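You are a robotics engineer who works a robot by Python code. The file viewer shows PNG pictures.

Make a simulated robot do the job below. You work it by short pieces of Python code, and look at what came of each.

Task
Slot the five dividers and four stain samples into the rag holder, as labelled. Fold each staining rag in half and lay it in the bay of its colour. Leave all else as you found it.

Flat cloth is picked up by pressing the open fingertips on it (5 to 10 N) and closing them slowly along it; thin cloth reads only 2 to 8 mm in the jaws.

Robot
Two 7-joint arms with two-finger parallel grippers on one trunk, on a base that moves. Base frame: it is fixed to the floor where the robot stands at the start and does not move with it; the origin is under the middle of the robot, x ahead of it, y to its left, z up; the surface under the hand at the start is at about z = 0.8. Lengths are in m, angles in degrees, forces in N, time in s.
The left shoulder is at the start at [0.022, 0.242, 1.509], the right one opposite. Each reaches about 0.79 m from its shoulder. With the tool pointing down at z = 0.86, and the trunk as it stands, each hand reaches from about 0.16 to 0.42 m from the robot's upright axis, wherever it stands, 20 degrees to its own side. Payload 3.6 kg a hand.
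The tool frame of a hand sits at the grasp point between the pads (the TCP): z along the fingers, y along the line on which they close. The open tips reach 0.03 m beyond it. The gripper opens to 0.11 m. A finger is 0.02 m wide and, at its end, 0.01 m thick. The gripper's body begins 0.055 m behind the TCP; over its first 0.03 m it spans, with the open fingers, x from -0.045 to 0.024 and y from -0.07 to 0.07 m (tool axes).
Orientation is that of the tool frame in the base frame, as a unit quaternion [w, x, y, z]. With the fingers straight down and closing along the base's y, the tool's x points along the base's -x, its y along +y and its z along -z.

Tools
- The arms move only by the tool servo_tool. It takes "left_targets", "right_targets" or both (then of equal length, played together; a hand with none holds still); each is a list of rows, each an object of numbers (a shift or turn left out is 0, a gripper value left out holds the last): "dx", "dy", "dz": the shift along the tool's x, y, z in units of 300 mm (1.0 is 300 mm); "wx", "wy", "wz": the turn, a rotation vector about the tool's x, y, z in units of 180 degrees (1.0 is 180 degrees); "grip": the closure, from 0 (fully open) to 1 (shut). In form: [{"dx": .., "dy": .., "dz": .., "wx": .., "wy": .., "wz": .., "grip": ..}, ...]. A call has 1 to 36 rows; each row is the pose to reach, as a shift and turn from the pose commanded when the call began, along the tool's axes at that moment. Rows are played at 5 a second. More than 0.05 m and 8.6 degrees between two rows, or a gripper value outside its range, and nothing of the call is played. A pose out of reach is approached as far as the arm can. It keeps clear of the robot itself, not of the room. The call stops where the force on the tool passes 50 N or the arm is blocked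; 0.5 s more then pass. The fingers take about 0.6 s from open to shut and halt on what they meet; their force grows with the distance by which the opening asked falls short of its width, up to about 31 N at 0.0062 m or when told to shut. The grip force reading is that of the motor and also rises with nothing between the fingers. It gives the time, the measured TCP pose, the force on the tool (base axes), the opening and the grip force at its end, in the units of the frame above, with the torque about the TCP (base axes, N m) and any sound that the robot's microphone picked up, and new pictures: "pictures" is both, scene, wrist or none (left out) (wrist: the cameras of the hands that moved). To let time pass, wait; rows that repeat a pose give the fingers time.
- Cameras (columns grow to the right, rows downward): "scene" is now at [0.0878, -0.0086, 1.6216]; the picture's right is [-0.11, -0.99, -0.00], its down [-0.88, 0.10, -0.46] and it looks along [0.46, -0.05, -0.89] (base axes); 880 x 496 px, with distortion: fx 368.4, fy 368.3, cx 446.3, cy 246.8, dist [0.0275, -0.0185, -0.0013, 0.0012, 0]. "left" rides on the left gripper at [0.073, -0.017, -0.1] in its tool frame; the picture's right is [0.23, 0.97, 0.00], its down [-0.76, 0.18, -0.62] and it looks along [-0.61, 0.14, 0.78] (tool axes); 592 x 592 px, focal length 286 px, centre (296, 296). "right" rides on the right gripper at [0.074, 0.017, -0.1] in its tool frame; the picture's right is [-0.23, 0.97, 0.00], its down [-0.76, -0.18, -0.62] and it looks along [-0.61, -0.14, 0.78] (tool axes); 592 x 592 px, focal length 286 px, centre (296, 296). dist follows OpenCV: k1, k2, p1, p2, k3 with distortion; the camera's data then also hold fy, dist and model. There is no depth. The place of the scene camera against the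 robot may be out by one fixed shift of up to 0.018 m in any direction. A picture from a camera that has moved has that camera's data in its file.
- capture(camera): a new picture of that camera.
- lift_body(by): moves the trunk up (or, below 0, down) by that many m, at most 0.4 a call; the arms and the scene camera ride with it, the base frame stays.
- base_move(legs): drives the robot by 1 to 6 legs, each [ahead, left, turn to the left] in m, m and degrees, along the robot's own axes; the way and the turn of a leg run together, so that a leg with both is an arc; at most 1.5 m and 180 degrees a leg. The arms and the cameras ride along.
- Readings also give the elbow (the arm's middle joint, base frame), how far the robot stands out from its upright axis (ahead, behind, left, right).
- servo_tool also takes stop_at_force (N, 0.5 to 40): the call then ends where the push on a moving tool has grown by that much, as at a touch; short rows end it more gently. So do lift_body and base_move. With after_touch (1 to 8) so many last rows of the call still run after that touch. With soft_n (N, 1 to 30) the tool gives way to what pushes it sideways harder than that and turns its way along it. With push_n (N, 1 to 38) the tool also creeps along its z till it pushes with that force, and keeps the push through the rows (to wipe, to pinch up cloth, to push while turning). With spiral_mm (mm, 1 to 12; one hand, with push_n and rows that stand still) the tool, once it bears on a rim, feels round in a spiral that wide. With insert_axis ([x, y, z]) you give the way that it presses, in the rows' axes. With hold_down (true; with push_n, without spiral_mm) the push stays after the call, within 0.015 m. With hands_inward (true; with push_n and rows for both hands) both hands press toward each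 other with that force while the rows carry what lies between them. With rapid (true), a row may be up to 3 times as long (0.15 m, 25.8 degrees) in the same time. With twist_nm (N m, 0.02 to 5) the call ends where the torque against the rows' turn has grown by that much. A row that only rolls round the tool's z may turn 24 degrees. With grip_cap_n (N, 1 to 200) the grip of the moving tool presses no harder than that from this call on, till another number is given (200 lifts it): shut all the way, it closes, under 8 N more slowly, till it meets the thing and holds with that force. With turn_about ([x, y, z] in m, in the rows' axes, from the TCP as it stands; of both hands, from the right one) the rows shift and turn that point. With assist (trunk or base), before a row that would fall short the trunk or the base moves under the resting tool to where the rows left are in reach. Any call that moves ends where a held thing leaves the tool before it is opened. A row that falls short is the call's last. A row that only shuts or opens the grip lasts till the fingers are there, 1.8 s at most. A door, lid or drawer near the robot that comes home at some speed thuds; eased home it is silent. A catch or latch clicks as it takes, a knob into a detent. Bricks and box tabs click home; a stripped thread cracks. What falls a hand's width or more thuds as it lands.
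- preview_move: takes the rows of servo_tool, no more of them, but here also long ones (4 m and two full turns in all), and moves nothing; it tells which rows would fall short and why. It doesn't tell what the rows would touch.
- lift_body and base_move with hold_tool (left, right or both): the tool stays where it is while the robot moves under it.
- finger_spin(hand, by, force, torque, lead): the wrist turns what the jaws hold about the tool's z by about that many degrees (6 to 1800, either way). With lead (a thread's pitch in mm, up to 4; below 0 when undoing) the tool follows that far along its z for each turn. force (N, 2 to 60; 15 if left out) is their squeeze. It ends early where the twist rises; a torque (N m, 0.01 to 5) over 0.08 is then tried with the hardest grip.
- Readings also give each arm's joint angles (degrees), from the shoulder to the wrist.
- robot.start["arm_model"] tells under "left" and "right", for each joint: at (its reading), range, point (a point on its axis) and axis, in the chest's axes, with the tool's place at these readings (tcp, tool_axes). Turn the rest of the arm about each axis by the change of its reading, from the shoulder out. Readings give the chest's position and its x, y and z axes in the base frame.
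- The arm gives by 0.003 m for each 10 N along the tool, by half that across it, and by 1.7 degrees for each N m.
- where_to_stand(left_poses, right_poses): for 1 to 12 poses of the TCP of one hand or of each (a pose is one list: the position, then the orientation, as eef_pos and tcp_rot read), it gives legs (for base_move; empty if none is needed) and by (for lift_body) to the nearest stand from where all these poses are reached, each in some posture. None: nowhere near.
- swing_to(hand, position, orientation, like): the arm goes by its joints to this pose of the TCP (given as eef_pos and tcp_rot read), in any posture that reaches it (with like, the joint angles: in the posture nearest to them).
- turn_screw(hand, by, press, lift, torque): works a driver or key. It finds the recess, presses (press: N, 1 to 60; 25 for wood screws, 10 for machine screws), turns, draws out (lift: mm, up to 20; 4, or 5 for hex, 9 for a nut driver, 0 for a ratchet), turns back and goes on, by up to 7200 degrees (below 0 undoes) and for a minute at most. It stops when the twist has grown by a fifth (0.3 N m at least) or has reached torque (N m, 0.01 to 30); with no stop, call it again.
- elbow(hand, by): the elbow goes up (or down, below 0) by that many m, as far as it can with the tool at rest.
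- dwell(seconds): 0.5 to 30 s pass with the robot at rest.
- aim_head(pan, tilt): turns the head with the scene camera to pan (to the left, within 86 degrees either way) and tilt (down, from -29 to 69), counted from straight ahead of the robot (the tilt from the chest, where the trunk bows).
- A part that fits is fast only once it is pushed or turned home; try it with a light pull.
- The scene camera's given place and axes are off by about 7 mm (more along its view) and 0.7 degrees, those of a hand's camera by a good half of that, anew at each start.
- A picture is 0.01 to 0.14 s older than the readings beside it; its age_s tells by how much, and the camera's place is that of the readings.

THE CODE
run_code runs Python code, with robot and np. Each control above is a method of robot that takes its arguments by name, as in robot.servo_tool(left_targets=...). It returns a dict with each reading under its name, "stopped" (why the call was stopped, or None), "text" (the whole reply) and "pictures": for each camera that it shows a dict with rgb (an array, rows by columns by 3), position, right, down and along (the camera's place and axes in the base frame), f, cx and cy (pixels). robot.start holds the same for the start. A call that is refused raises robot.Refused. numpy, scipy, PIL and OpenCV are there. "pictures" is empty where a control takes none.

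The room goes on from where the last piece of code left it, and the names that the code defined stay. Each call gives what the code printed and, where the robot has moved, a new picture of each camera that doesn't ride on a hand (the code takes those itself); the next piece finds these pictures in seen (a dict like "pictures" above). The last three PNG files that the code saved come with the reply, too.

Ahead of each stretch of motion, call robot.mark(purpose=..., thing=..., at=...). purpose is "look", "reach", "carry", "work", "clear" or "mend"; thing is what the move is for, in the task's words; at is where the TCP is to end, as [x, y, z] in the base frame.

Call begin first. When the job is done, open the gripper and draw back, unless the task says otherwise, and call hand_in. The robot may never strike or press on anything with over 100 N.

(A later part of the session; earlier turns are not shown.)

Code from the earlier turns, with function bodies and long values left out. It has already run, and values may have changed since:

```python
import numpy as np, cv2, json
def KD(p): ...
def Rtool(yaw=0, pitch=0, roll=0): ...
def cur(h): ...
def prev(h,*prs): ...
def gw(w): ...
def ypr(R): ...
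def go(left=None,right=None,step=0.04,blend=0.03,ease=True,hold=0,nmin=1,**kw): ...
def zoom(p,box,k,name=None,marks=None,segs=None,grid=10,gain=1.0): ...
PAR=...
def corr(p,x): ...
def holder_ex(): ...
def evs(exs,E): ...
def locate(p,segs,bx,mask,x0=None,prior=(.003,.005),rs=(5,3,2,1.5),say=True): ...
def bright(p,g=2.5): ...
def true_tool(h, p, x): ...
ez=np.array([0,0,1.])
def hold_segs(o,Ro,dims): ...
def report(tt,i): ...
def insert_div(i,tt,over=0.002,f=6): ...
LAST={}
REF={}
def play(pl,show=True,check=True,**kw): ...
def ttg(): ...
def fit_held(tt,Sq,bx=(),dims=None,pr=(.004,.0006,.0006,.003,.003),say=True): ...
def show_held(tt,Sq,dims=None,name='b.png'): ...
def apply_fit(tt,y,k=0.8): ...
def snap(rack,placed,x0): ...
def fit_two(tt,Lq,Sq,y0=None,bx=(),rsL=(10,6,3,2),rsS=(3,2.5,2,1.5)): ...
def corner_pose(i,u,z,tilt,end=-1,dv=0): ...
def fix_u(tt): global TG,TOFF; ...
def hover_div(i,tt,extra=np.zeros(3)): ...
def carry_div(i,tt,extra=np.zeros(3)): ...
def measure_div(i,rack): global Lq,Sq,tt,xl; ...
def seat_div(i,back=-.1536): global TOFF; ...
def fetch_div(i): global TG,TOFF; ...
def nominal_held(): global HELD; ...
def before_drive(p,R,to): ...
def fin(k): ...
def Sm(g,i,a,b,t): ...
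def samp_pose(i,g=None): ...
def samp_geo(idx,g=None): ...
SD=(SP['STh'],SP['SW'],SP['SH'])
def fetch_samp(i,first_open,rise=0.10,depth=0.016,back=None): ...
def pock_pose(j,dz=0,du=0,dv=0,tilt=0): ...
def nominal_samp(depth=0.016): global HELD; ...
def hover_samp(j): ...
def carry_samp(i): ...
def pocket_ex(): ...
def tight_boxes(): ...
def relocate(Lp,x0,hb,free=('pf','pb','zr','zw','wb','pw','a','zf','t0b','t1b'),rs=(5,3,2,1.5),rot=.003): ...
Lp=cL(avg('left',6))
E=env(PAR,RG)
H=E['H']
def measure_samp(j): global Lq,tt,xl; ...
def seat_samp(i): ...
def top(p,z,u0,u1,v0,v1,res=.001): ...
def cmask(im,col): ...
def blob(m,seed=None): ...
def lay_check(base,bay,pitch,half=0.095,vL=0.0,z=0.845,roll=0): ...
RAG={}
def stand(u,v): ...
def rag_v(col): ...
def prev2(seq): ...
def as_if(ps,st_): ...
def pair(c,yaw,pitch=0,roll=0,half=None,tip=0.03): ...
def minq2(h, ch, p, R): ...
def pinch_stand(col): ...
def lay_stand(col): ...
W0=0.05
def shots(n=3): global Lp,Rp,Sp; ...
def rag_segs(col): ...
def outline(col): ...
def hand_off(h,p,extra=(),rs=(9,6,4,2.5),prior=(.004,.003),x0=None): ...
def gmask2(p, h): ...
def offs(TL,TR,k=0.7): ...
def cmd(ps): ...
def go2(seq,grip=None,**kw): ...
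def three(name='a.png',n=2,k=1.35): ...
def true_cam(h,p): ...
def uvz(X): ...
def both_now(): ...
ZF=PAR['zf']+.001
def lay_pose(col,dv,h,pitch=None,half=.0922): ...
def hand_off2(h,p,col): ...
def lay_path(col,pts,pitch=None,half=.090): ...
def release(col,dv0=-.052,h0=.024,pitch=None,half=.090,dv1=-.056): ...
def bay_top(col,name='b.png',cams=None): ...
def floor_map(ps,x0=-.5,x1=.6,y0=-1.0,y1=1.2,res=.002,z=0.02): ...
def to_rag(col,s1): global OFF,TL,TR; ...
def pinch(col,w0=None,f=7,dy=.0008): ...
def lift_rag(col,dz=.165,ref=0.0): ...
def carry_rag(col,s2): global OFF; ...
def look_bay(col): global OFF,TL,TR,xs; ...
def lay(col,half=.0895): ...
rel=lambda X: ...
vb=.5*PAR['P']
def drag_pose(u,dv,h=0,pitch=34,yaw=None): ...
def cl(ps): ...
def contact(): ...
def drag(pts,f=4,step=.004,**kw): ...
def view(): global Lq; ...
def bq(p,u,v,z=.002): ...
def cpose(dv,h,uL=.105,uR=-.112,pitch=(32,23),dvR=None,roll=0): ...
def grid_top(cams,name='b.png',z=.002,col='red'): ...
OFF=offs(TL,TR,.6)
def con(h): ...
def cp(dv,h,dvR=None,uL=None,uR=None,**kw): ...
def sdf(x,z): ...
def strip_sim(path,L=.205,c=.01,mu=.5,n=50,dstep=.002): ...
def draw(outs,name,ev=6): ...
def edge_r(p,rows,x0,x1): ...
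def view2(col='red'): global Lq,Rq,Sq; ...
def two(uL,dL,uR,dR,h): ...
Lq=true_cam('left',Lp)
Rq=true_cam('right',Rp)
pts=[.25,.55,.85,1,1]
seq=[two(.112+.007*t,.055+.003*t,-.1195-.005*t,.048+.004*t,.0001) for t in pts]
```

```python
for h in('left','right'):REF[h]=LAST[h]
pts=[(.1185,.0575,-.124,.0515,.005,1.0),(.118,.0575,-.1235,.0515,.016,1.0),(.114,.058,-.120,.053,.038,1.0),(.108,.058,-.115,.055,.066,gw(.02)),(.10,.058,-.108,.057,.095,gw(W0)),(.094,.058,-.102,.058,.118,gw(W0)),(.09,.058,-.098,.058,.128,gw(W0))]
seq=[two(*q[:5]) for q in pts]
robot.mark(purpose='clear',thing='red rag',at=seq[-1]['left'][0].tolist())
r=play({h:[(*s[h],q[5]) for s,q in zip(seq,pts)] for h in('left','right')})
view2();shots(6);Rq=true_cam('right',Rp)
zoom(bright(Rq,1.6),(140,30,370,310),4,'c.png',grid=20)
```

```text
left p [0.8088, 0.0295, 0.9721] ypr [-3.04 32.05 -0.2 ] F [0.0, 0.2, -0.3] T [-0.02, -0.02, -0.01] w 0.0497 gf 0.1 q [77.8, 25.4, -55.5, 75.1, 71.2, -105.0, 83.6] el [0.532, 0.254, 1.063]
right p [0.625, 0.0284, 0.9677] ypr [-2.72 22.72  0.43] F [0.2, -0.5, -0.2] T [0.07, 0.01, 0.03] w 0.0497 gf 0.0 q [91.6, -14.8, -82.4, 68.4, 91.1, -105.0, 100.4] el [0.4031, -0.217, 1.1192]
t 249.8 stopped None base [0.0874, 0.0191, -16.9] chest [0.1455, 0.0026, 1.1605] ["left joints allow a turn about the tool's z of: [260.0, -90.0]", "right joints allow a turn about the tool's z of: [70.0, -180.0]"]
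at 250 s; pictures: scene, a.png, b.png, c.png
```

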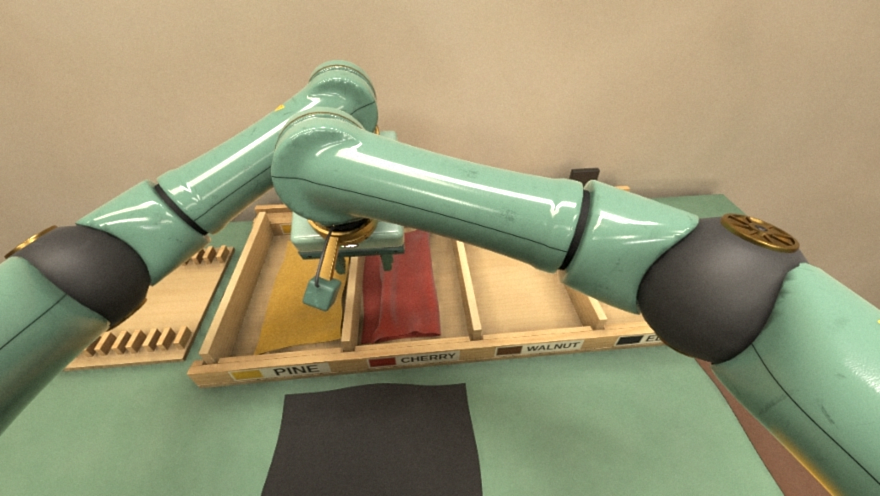

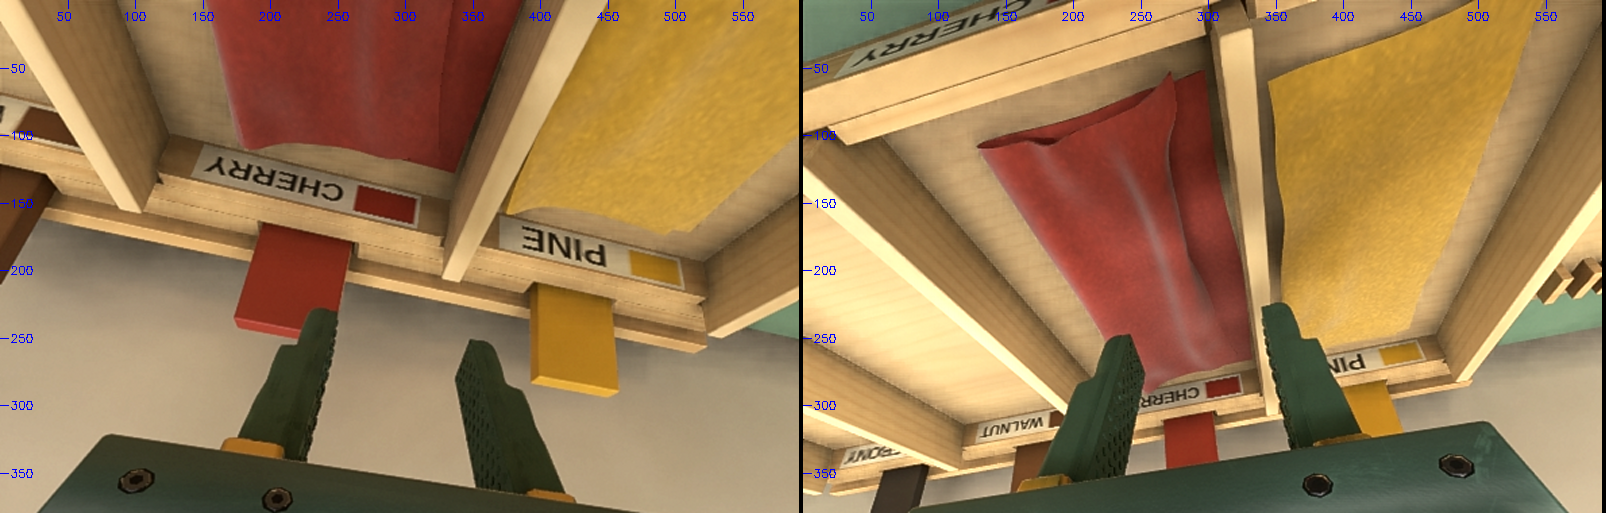

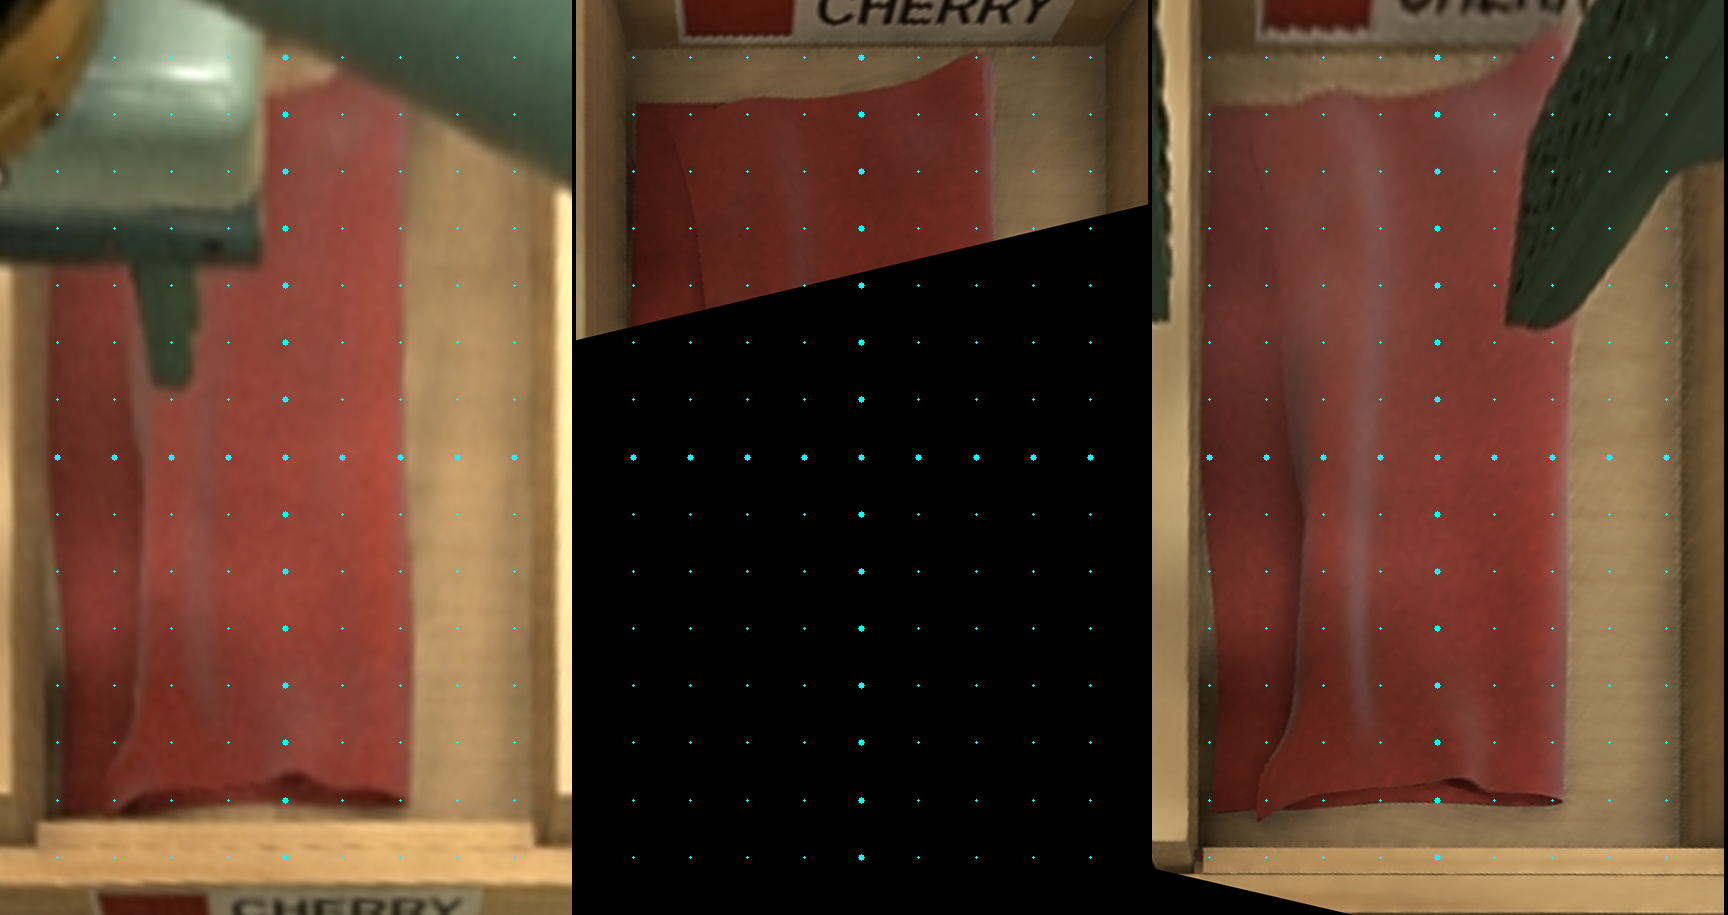

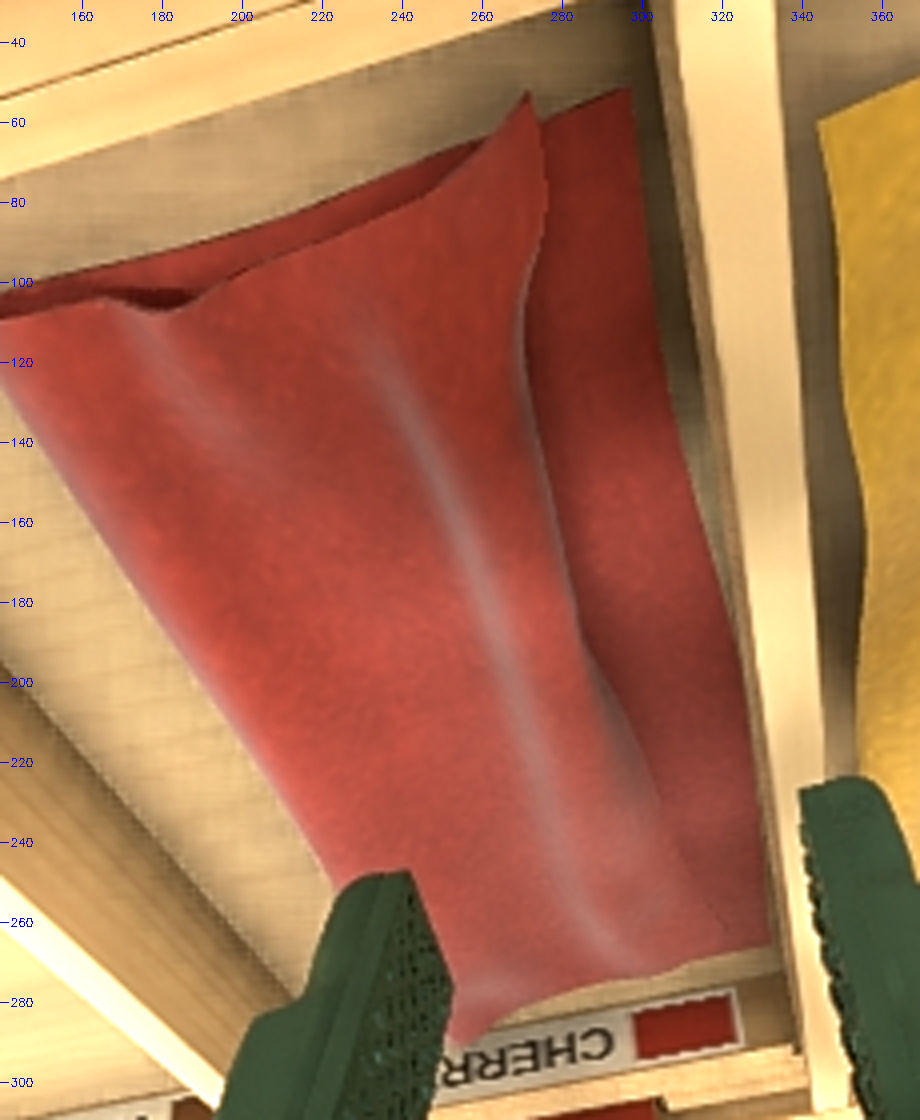

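```python
sB=pinch_stand('black');g=RAG['black'];hvB=as_if(pair([*g['c'],0.94],g['yaw']),sB)
def sm(dvB,w,h,u=.012,roll=-.0): 
    R=Rtool(PAR['hyaw'],26,roll);return cl((H(u,vb+dvB+w/2,ZF+h)-.01*R[:,0]-.03*R[:,2],R))
robot.mark(purpose='mend',thing='red rag, smooth the arch out of the upper layer',at=sm(-.027,.089,0)[0].tolist())
r=go(left=[(*sm(-.022,.065,.075,.03),gw(.065)),(*sm(-.026,.065,.022),gw(.065))],right=[(*hvB['right'],gw(W0))],step=.03,blend=.02)
shots(3);TL,Lq,sg,e1=hand_off2('left',Lp,'red');print(ypr(TL[1]),ypr(OFF['left'][1]@cur('left')[1]))
zoom(bright(Lq,1.5),(60,0,540,330),2.8,'a.png',grid=50,segs=[(H(-.1,vb+d,ZF+.003),H(.1,vb+d,ZF+.003)) for d in(-.026,.039,.046)]+[(H(.012,vb-.05,ZF+.003),H(.012,vb+.08,ZF+.003))])
```

```text
left p [0.7315, -0.0184, 0.8657] ypr [-2.47 25.9  -0.02] F [0.1, 0.5, 0.2] T [-0.07, 0.01, -0.02] w 0.0658 gf 0.1 q [67.9, 21.7, -62.0, 81.0, 68.0, -104.8, 96.0] el [0.511, 0.2391, 1.0111]
right p [0.4601, -0.0469, 0.97] ypr [-9.87  0.24 -0.09] F [0.1, -0.9, -0.2] T [0.12, 0.01, 0.0] w 0.0497 gf 0.1 q [97.9, 5.7, -87.7, 105.1, 125.7, -113.3, 129.5] el [0.392, -0.3279, 1.1481]
t 251.9 stopped None base [0.0875, 0.0191, -16.9] chest [0.1455, 0.0026, 1.1608] ["left joints allow a turn about the tool's z of: [270.0, -120.0]", "right joints allow a turn about the tool's z of: [100.0, -330.0]"]
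n 101 mad 0.28 shift(base) [-2.3 -3.  -2.7] rot(base) [ 0.32  0.11 -0.28]
left tool off [-2.3 -3.3 -2.9]
[-2.75 25.78  0.29] [-2.58 25.82  0.13]
at 252 s; pictures: scene, a.png
```

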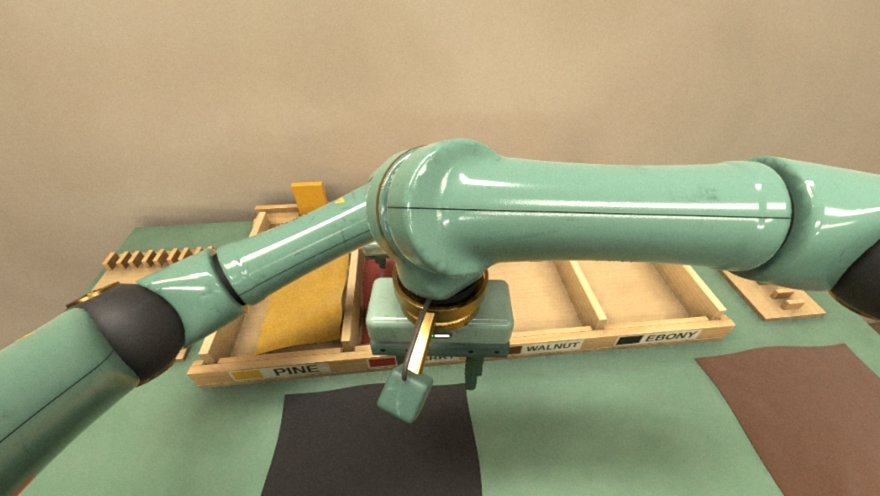

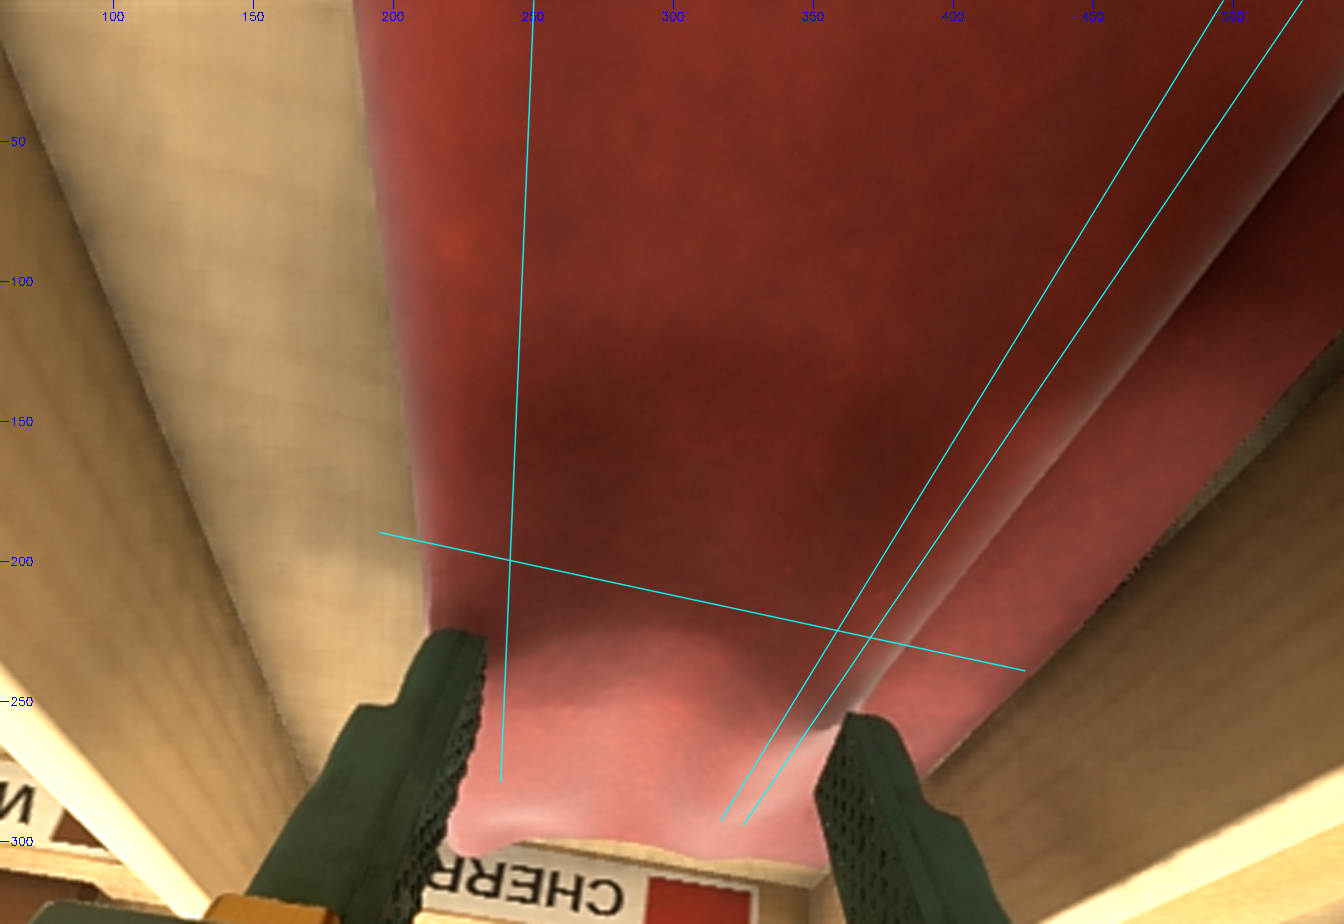

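```python
pts=[(.065,.018),(.062,.014),(.058,.010),(.055,.006),(.055,.003),(.055,.0005),(.055,-.0003)]
r=play({'left':[(*sm(-.0265,w,h),gw(w)) for w,h in pts]})
print(con('left'))
shots(2);Lq=true_cam('left',Lp)
zoom(bright(Lq,1.6),(60,0,592,330),2.6,'a.png',grid=50,segs=[(H(-.1,vb+d,ZF+.003),H(.1,vb+d,ZF+.003)) for d in(.04,.06,.08)])
```

```text
left p [0.7305, -0.0242, 0.8456] ypr [-2.39 26.24 -0.15] F [-0.4, 0.6, 4.1] T [-0.01, 0.02, -0.01] w 0.0549 gf 0.0 q [66.4, 20.4, -62.9, 78.7, 64.5, -101.1, 94.8] el [0.507, 0.233, 1.003]
t 253.5 stopped None base [0.0875, 0.0191, -16.9] chest [0.1452, 0.0025, 1.1609] ["left joints allow a turn about the tool's z of: [270.0, -120.0]"]
[11.7     0.4935  1.3799]
at 254 s; pictures: scene, a.png
```

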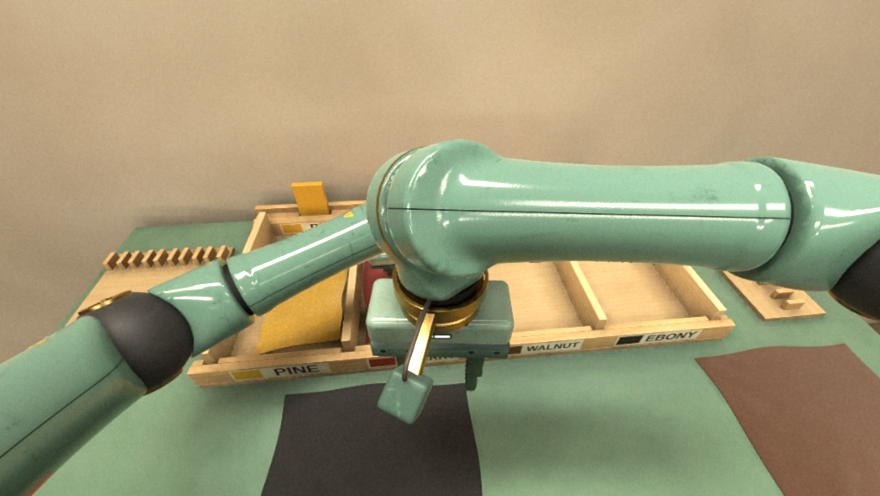

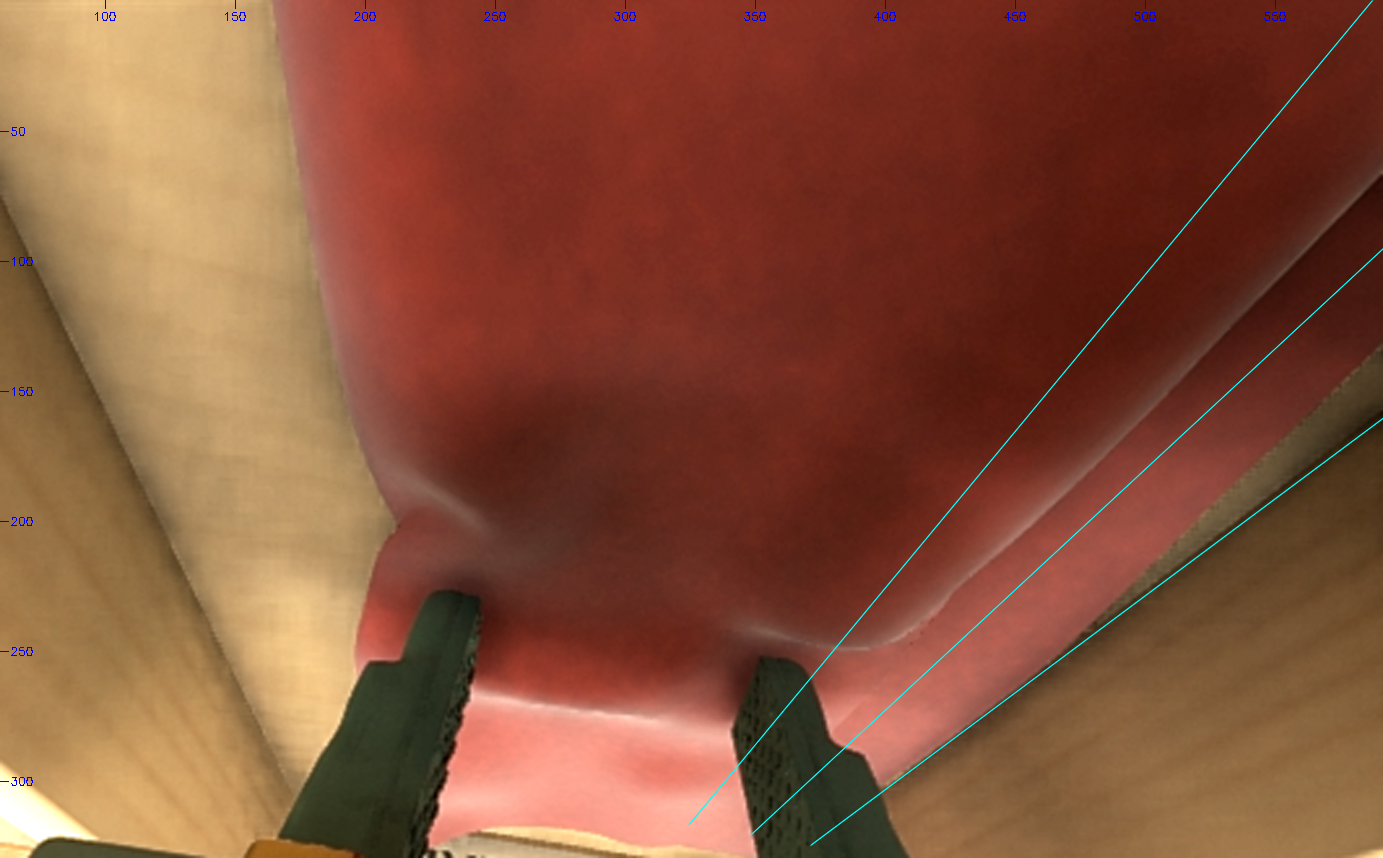

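```python
REF['left']=LAST['left']
pts=[(.055,-.001),(.059,-.001),(.064,-.001),(.069,-.001),(.074,-.001),(.079,-.001)]
r=play({'left':[(*sm(-.0265,w,h,roll=.4),gw(w)) for w,h in pts]})
print(con('left'))
shots(2);Lq=true_cam('left',Lp)
zoom(bright(Lq,1.6),(60,0,592,330),2.6,'a.png',grid=50,segs=[(H(-.1,vb+d,ZF+.003),H(.1,vb+d,ZF+.003)) for d in(.04,.06,.08)])
```

```text
left p [0.731, -0.0133, 0.8457] ypr [-2.61 26.49 -0.09] F [-0.3, -1.9, 5.1] T [0.02, -0.06, -0.01] w 0.078 gf 0.0 q [65.8, 22.4, -62.6, 80.6, 64.6, -101.0, 94.4] el [0.5061, 0.244, 1.0018]
t 255.0 stopped None base [0.0875, 0.0191, -16.9] chest [0.1451, 0.0024, 1.1609] ["left joints allow a turn about the tool's z of: [270.0, -120.0]"]
[11.8    11.3935  1.5799]
at 255 s; pictures: scene, a.png
```

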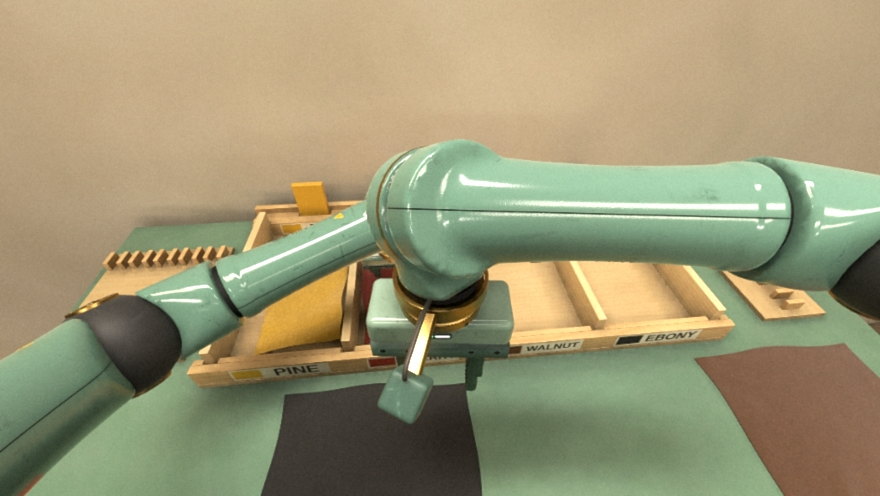

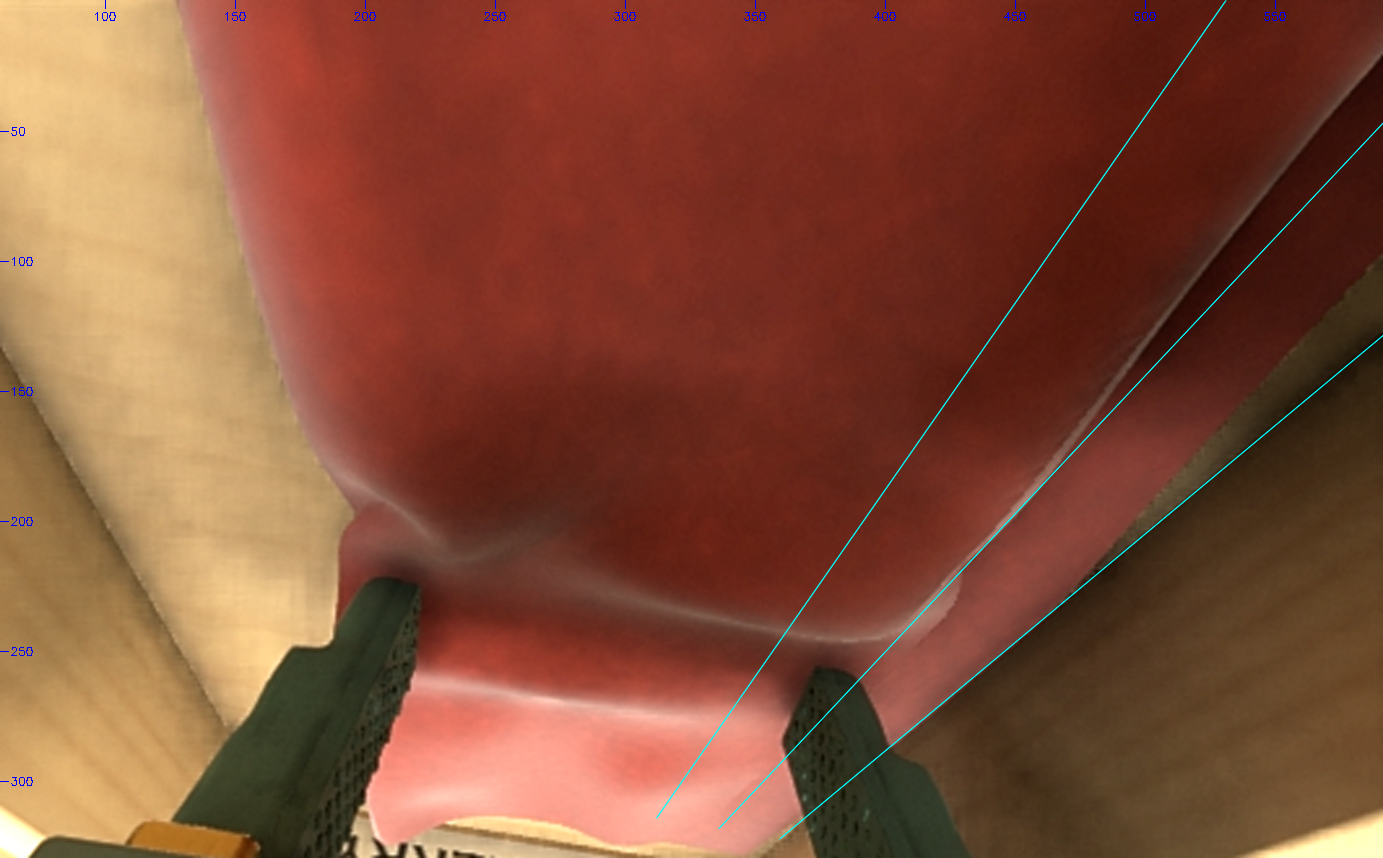

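```python
REF['left']=LAST['left']
robot.mark(purpose='clear',thing='red rag',at=hvB['left'][0].tolist())
r=go(left=[(*sm(-.0265,.079,.045),gw(.079)),(*hvB['left'],gw(W0))],step=.03,blend=.025)
view2();shots(6);Lq=true_cam('left',Lp)
zoom(bright(Lq,1.6),(200,60,480,320),4,'c.png',grid=20)
```

```text
left p [0.6422, -0.0786, 0.9701] ypr [-9.76  0.14 -0.33] F [0.1, 0.1, 0.1] T [-0.02, 0.0, -0.01] w 0.0515 gf 0.1 q [84.7, 13.2, -65.2, 76.1, 119.8, -134.4, 114.0] el [0.537, 0.1829, 1.089]
t 257.3 stopped None base [0.0875, 0.0191, -16.9] chest [0.1455, 0.0025, 1.1614] ["left joints allow a turn about the tool's z of: [300.0, -100.0]"]
at 257 s; pictures: scene, a.png, b.png, c.png
```

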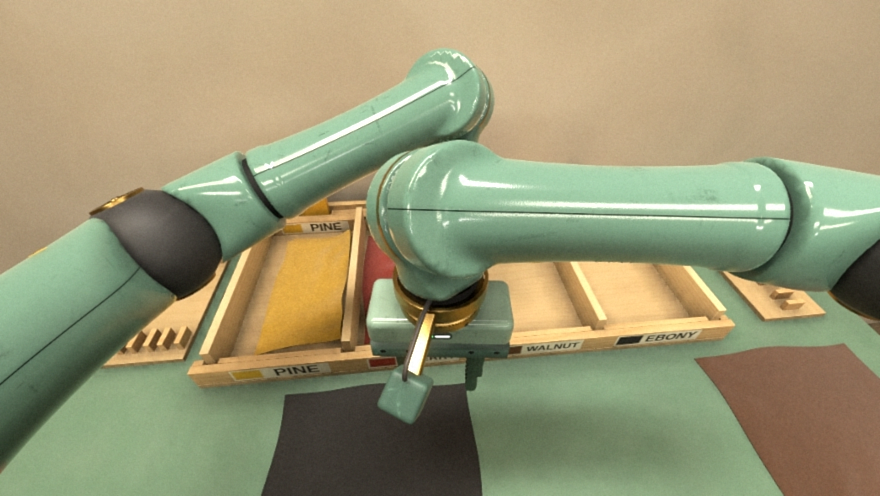

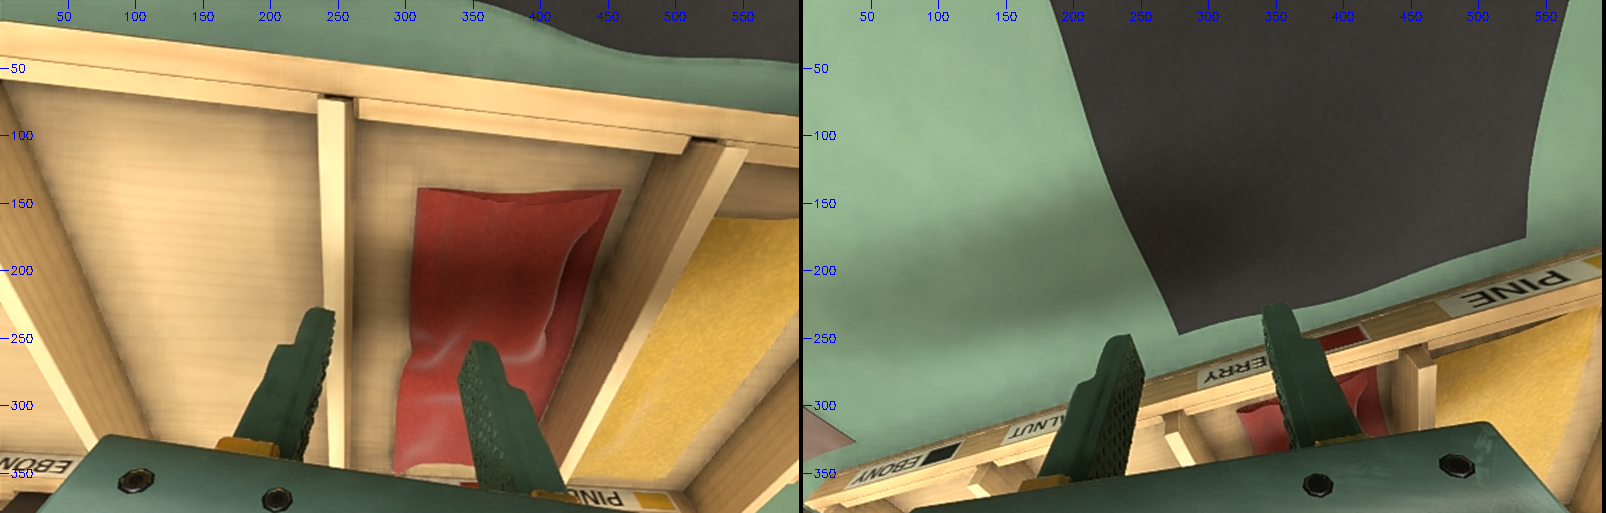

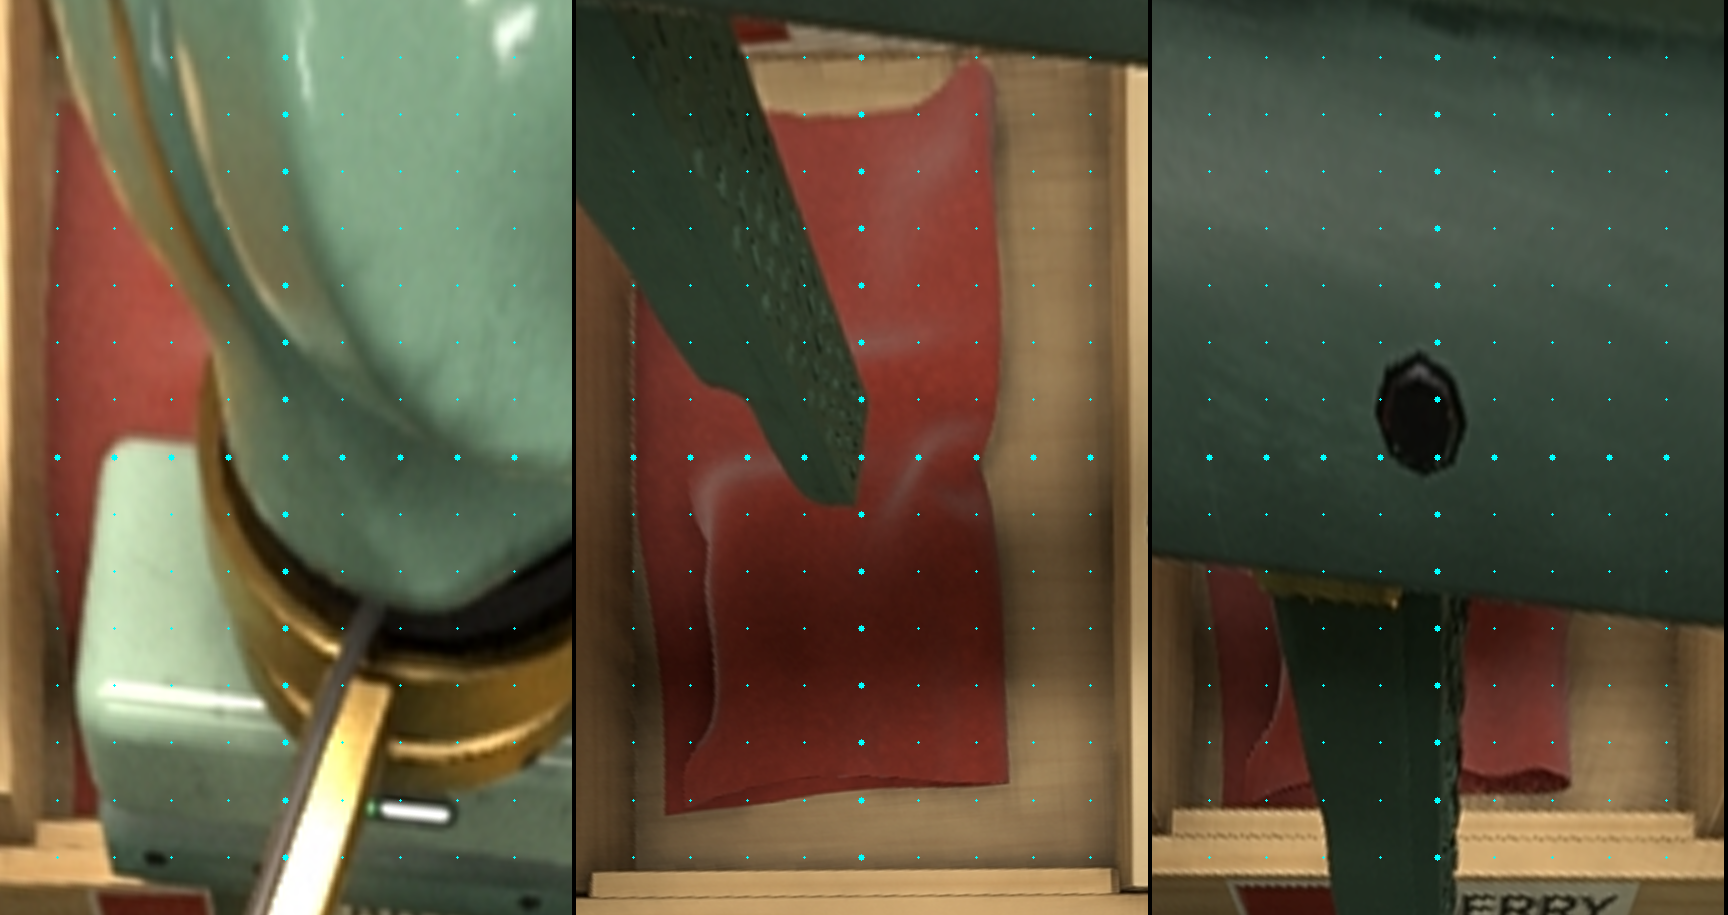

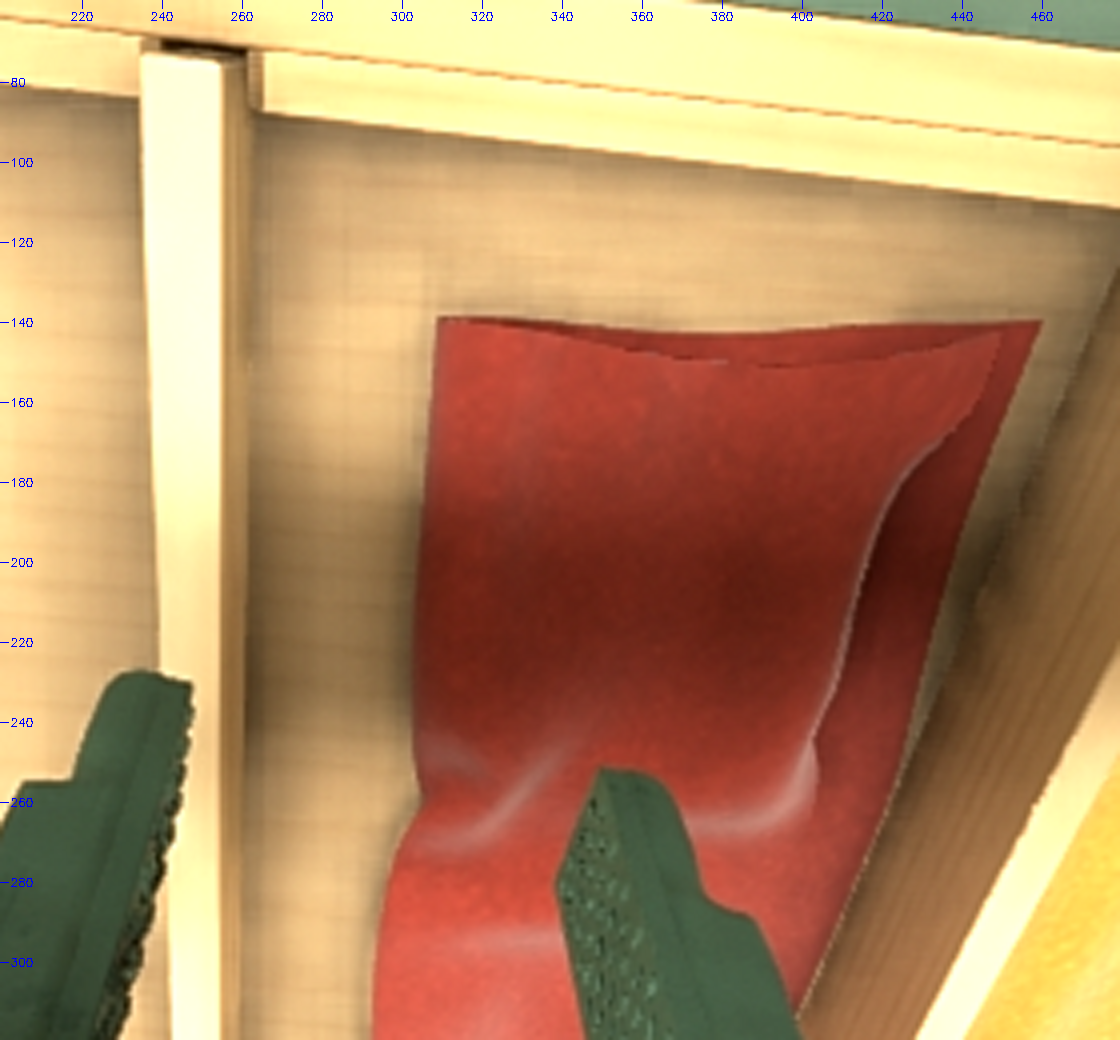

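```python
TL,Lq,sg,e1=hand_off2('left',Lp,'red');OFF['left']=offs(TL,TL,.6)['left']
for n,q in dict(lowcorner=(460,139.5),upcorner=(449.5,142.5),sh1=(420,187),sh2=(411,215),sh3=(403,243),lowmid=(434,215),crease=(303,215),creasenear=(309,139)).items():print(n,bq(Lq,*q,.003),bq(Lq,*q,.018))
def sv(dvB,w,h,u=-.056,roll=.2):
    R=Rtool(PAR['hyaw'],0,roll);return cl((H(u,vb+dvB+w/2,ZF+h)-.03*R[:,2],R))
print(prev('left',sv(-.026,.066,.03),sv(-.026,.048,.0),sv(-.026,.075,0))['text'])
```

```text
n 96 mad 0.2 shift(base) [-0.8  6.6 -2.7] rot(base) [-0.97  0.32 -0.49]
left tool off [-1.4  4.2 -3.2]
lowcorner [-125.8      72.9935] [-127.6      65.4935]
upcorner [-123.       65.6935] [-124.9      58.5935]
sh1 [-87.2     54.7935] [-91.2     48.3935]
sh2 [-61.8     55.5935] [-67.3     49.1935]
sh3 [-33.1     57.4935] [-40.3     50.8935]
lowmid [-63.9     76.5935] [-69.3     68.8935]
crease [-51.8    -43.8065] [-57.9    -44.5065]
creasenear [-114.9     -45.8065] [-117.3     -46.3065]
every row is in reach
at 257 s; pictures: scene
```

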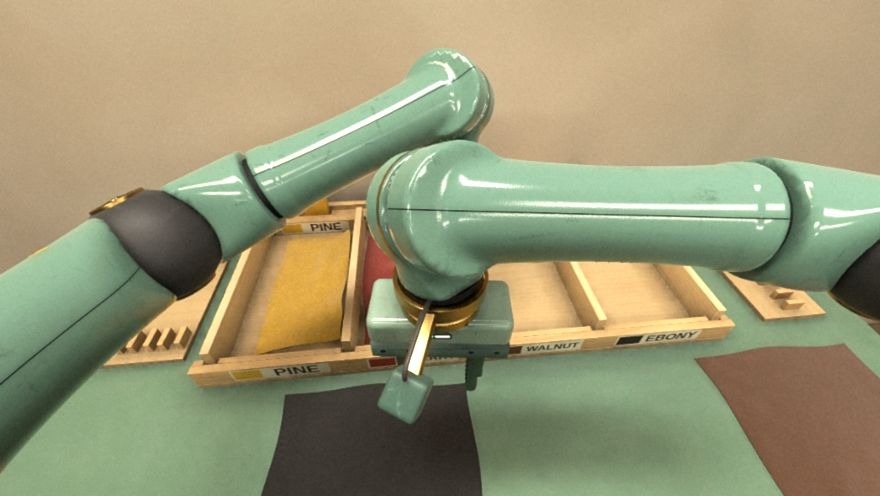

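```python
OFF['left']=(np.array([-.0018,0.,-.003]),np.eye(3))
robot.mark(purpose='mend',thing='red rag, smooth the dome out of the upper layer',at=sv(-.026,.073,0)[0].tolist())
r=go(left=[(*sv(-.026,.066,.07),gw(.066)),(*sv(-.026,.066,.03),gw(.066))],step=.03,blend=.02)
shots(4)
exs=holder_ex()+[(f'H(-.15,{2-k}*P{s}DT/2,zf+DH)',f'H(.151,{2-k}*P{s}DT/2,zf+DH)') for k in range(5) for s in '+-']
sg=evs(exs,E);x,eo=locate(Lp,sg,tight_boxes()+[hold_segs(*pock_pose(k),SD)[1] for k in range(4)],gmask2(Lp,'left'),None,prior=(.004,.005),rs=(9,6,4,2.5));TL=true_tool('left',Lp,x);Lq=corr(Lp,x)
print((TL[0]-cur('left')[0])*1000,ypr(TL[1]),ypr(cur('left')[1]))
zoom(bright(Lq,1.4),(0,0,592,380),2.4,'a.png',grid=50,segs=list(sg))
```

```text
left p [0.6671, -0.0189, 0.8721] ypr [-2.64 -0.01  0.57] F [0.1, 0.2, 0.4] T [-0.02, 0.0, 0.0] w 0.0655 gf 0.1 q [71.7, 19.8, -61.1, 76.5, 103.3, -125.3, 105.7] el [0.519, 0.226, 1.0271]
t 258.9 stopped None base [0.0875, 0.0191, -16.9] chest [0.1457, 0.0025, 1.1607] ["left joints allow a turn about the tool's z of: [280.0, -70.0]"]
n 70 mad 0.12 shift(base) [-2.  -1.  -1.8] rot(base) [ 0.02  0.34 -0.51]
[-2.4994 -1.6448 -2.2428] [-3.15 -0.35  0.57] [-2.64 -0.01  0.57]
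at 259 s; pictures: scene, a.png
```

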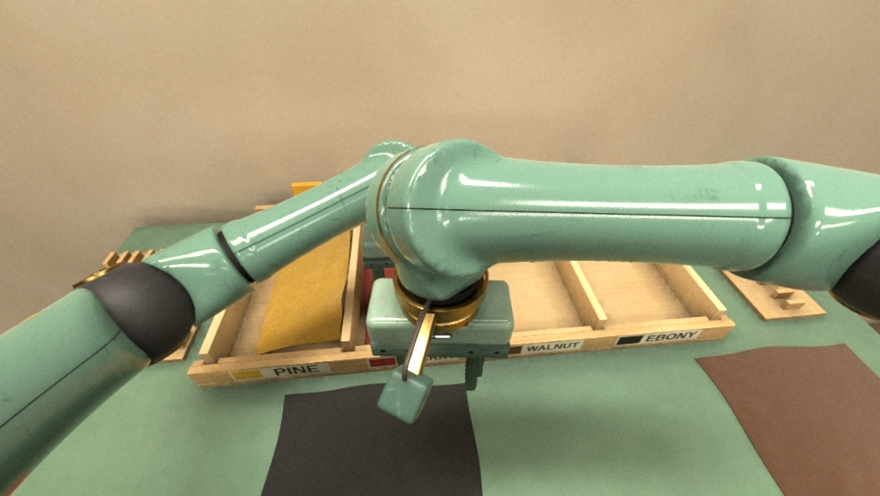

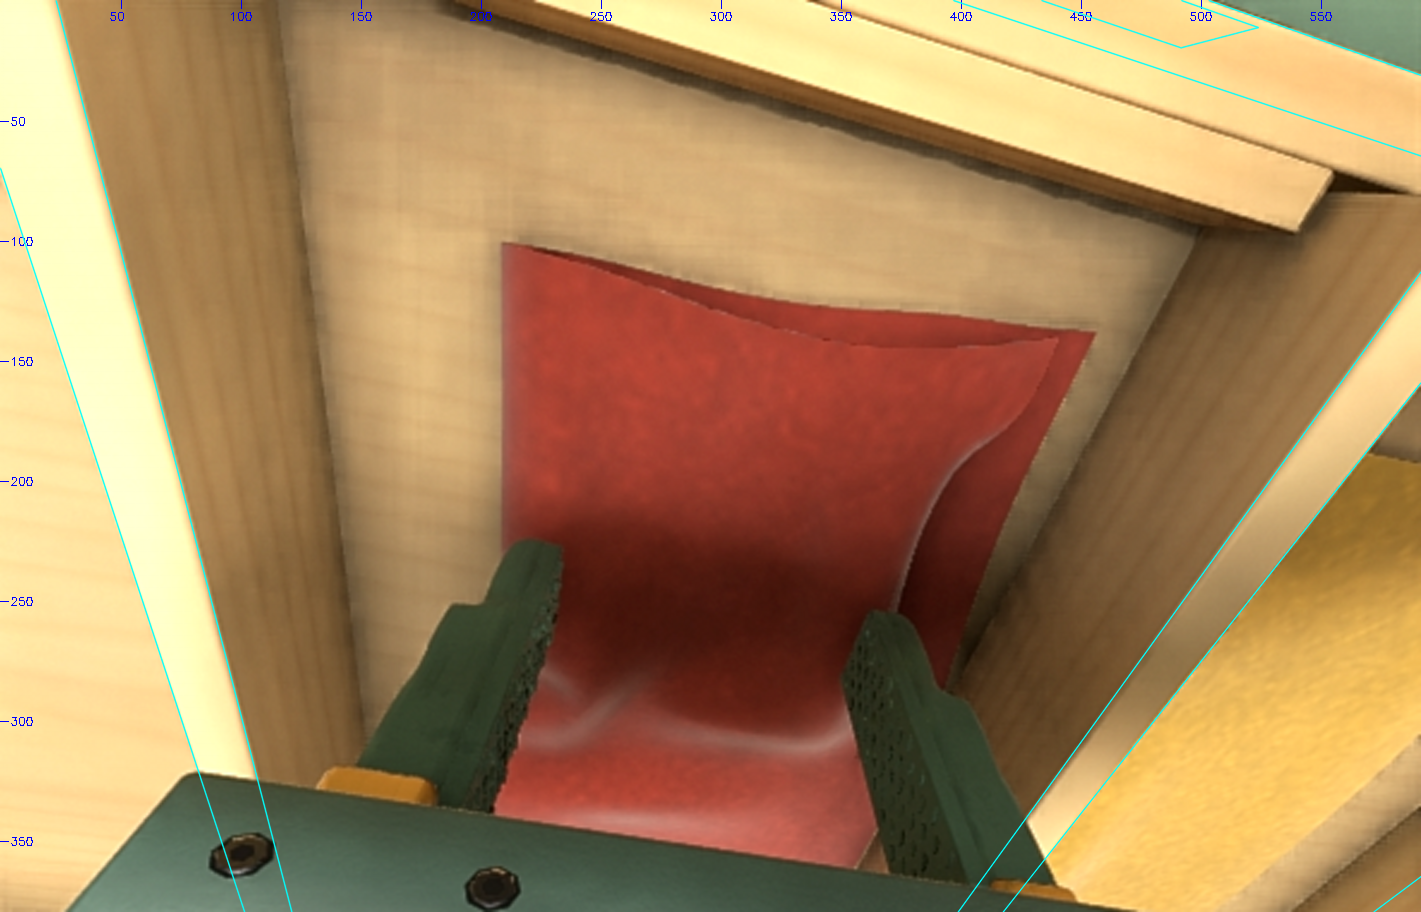

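```python
OFF['left']=(np.array([-.0025,-.0016,-.0022]),np.eye(3));REF['left']=LAST['left']
pts=[(.066,.022),(.063,.016),(.058,.012),(.053,.009),(.048,.0065),(.044,.004),(.044,.002),(.044,.001)]
r=play({'left':[(*sv(-.026,w,h),gw(w)) for w,h in pts]})
print(uvz(cur('left')[0]+OFF['left'][0]-.03*ez)-[0,vb*1000,ZF*1000])
shots(2);Lq=true_cam('left',Lp)
zoom(bright(Lq,1.6),(120,60,520,350),3.2,'a.png',grid=50,segs=[(H(-.13,vb+d,ZF+.003),H(.1,vb+d,ZF+.003)) for d in(.04,.06)])
```

```text
left p [0.6678, -0.0276, 0.8442] ypr [-2.52  0.34  0.35] F [0.0, 1.0, 3.5] T [-0.06, 0.0, 0.0] w 0.0443 gf 0.0 q [69.1, 17.5, -60.9, 72.9, 97.1, -120.5, 101.2] el [0.513, 0.215, 1.0141]
t 260.9 stopped None base [0.0875, 0.0191, -16.9] chest [0.1454, 0.0027, 1.1607] ["left joints allow a turn about the tool's z of: [270.0, -70.0]"]
[-56.3     -3.3065   2.8799]
at 261 s; pictures: scene, a.png
```

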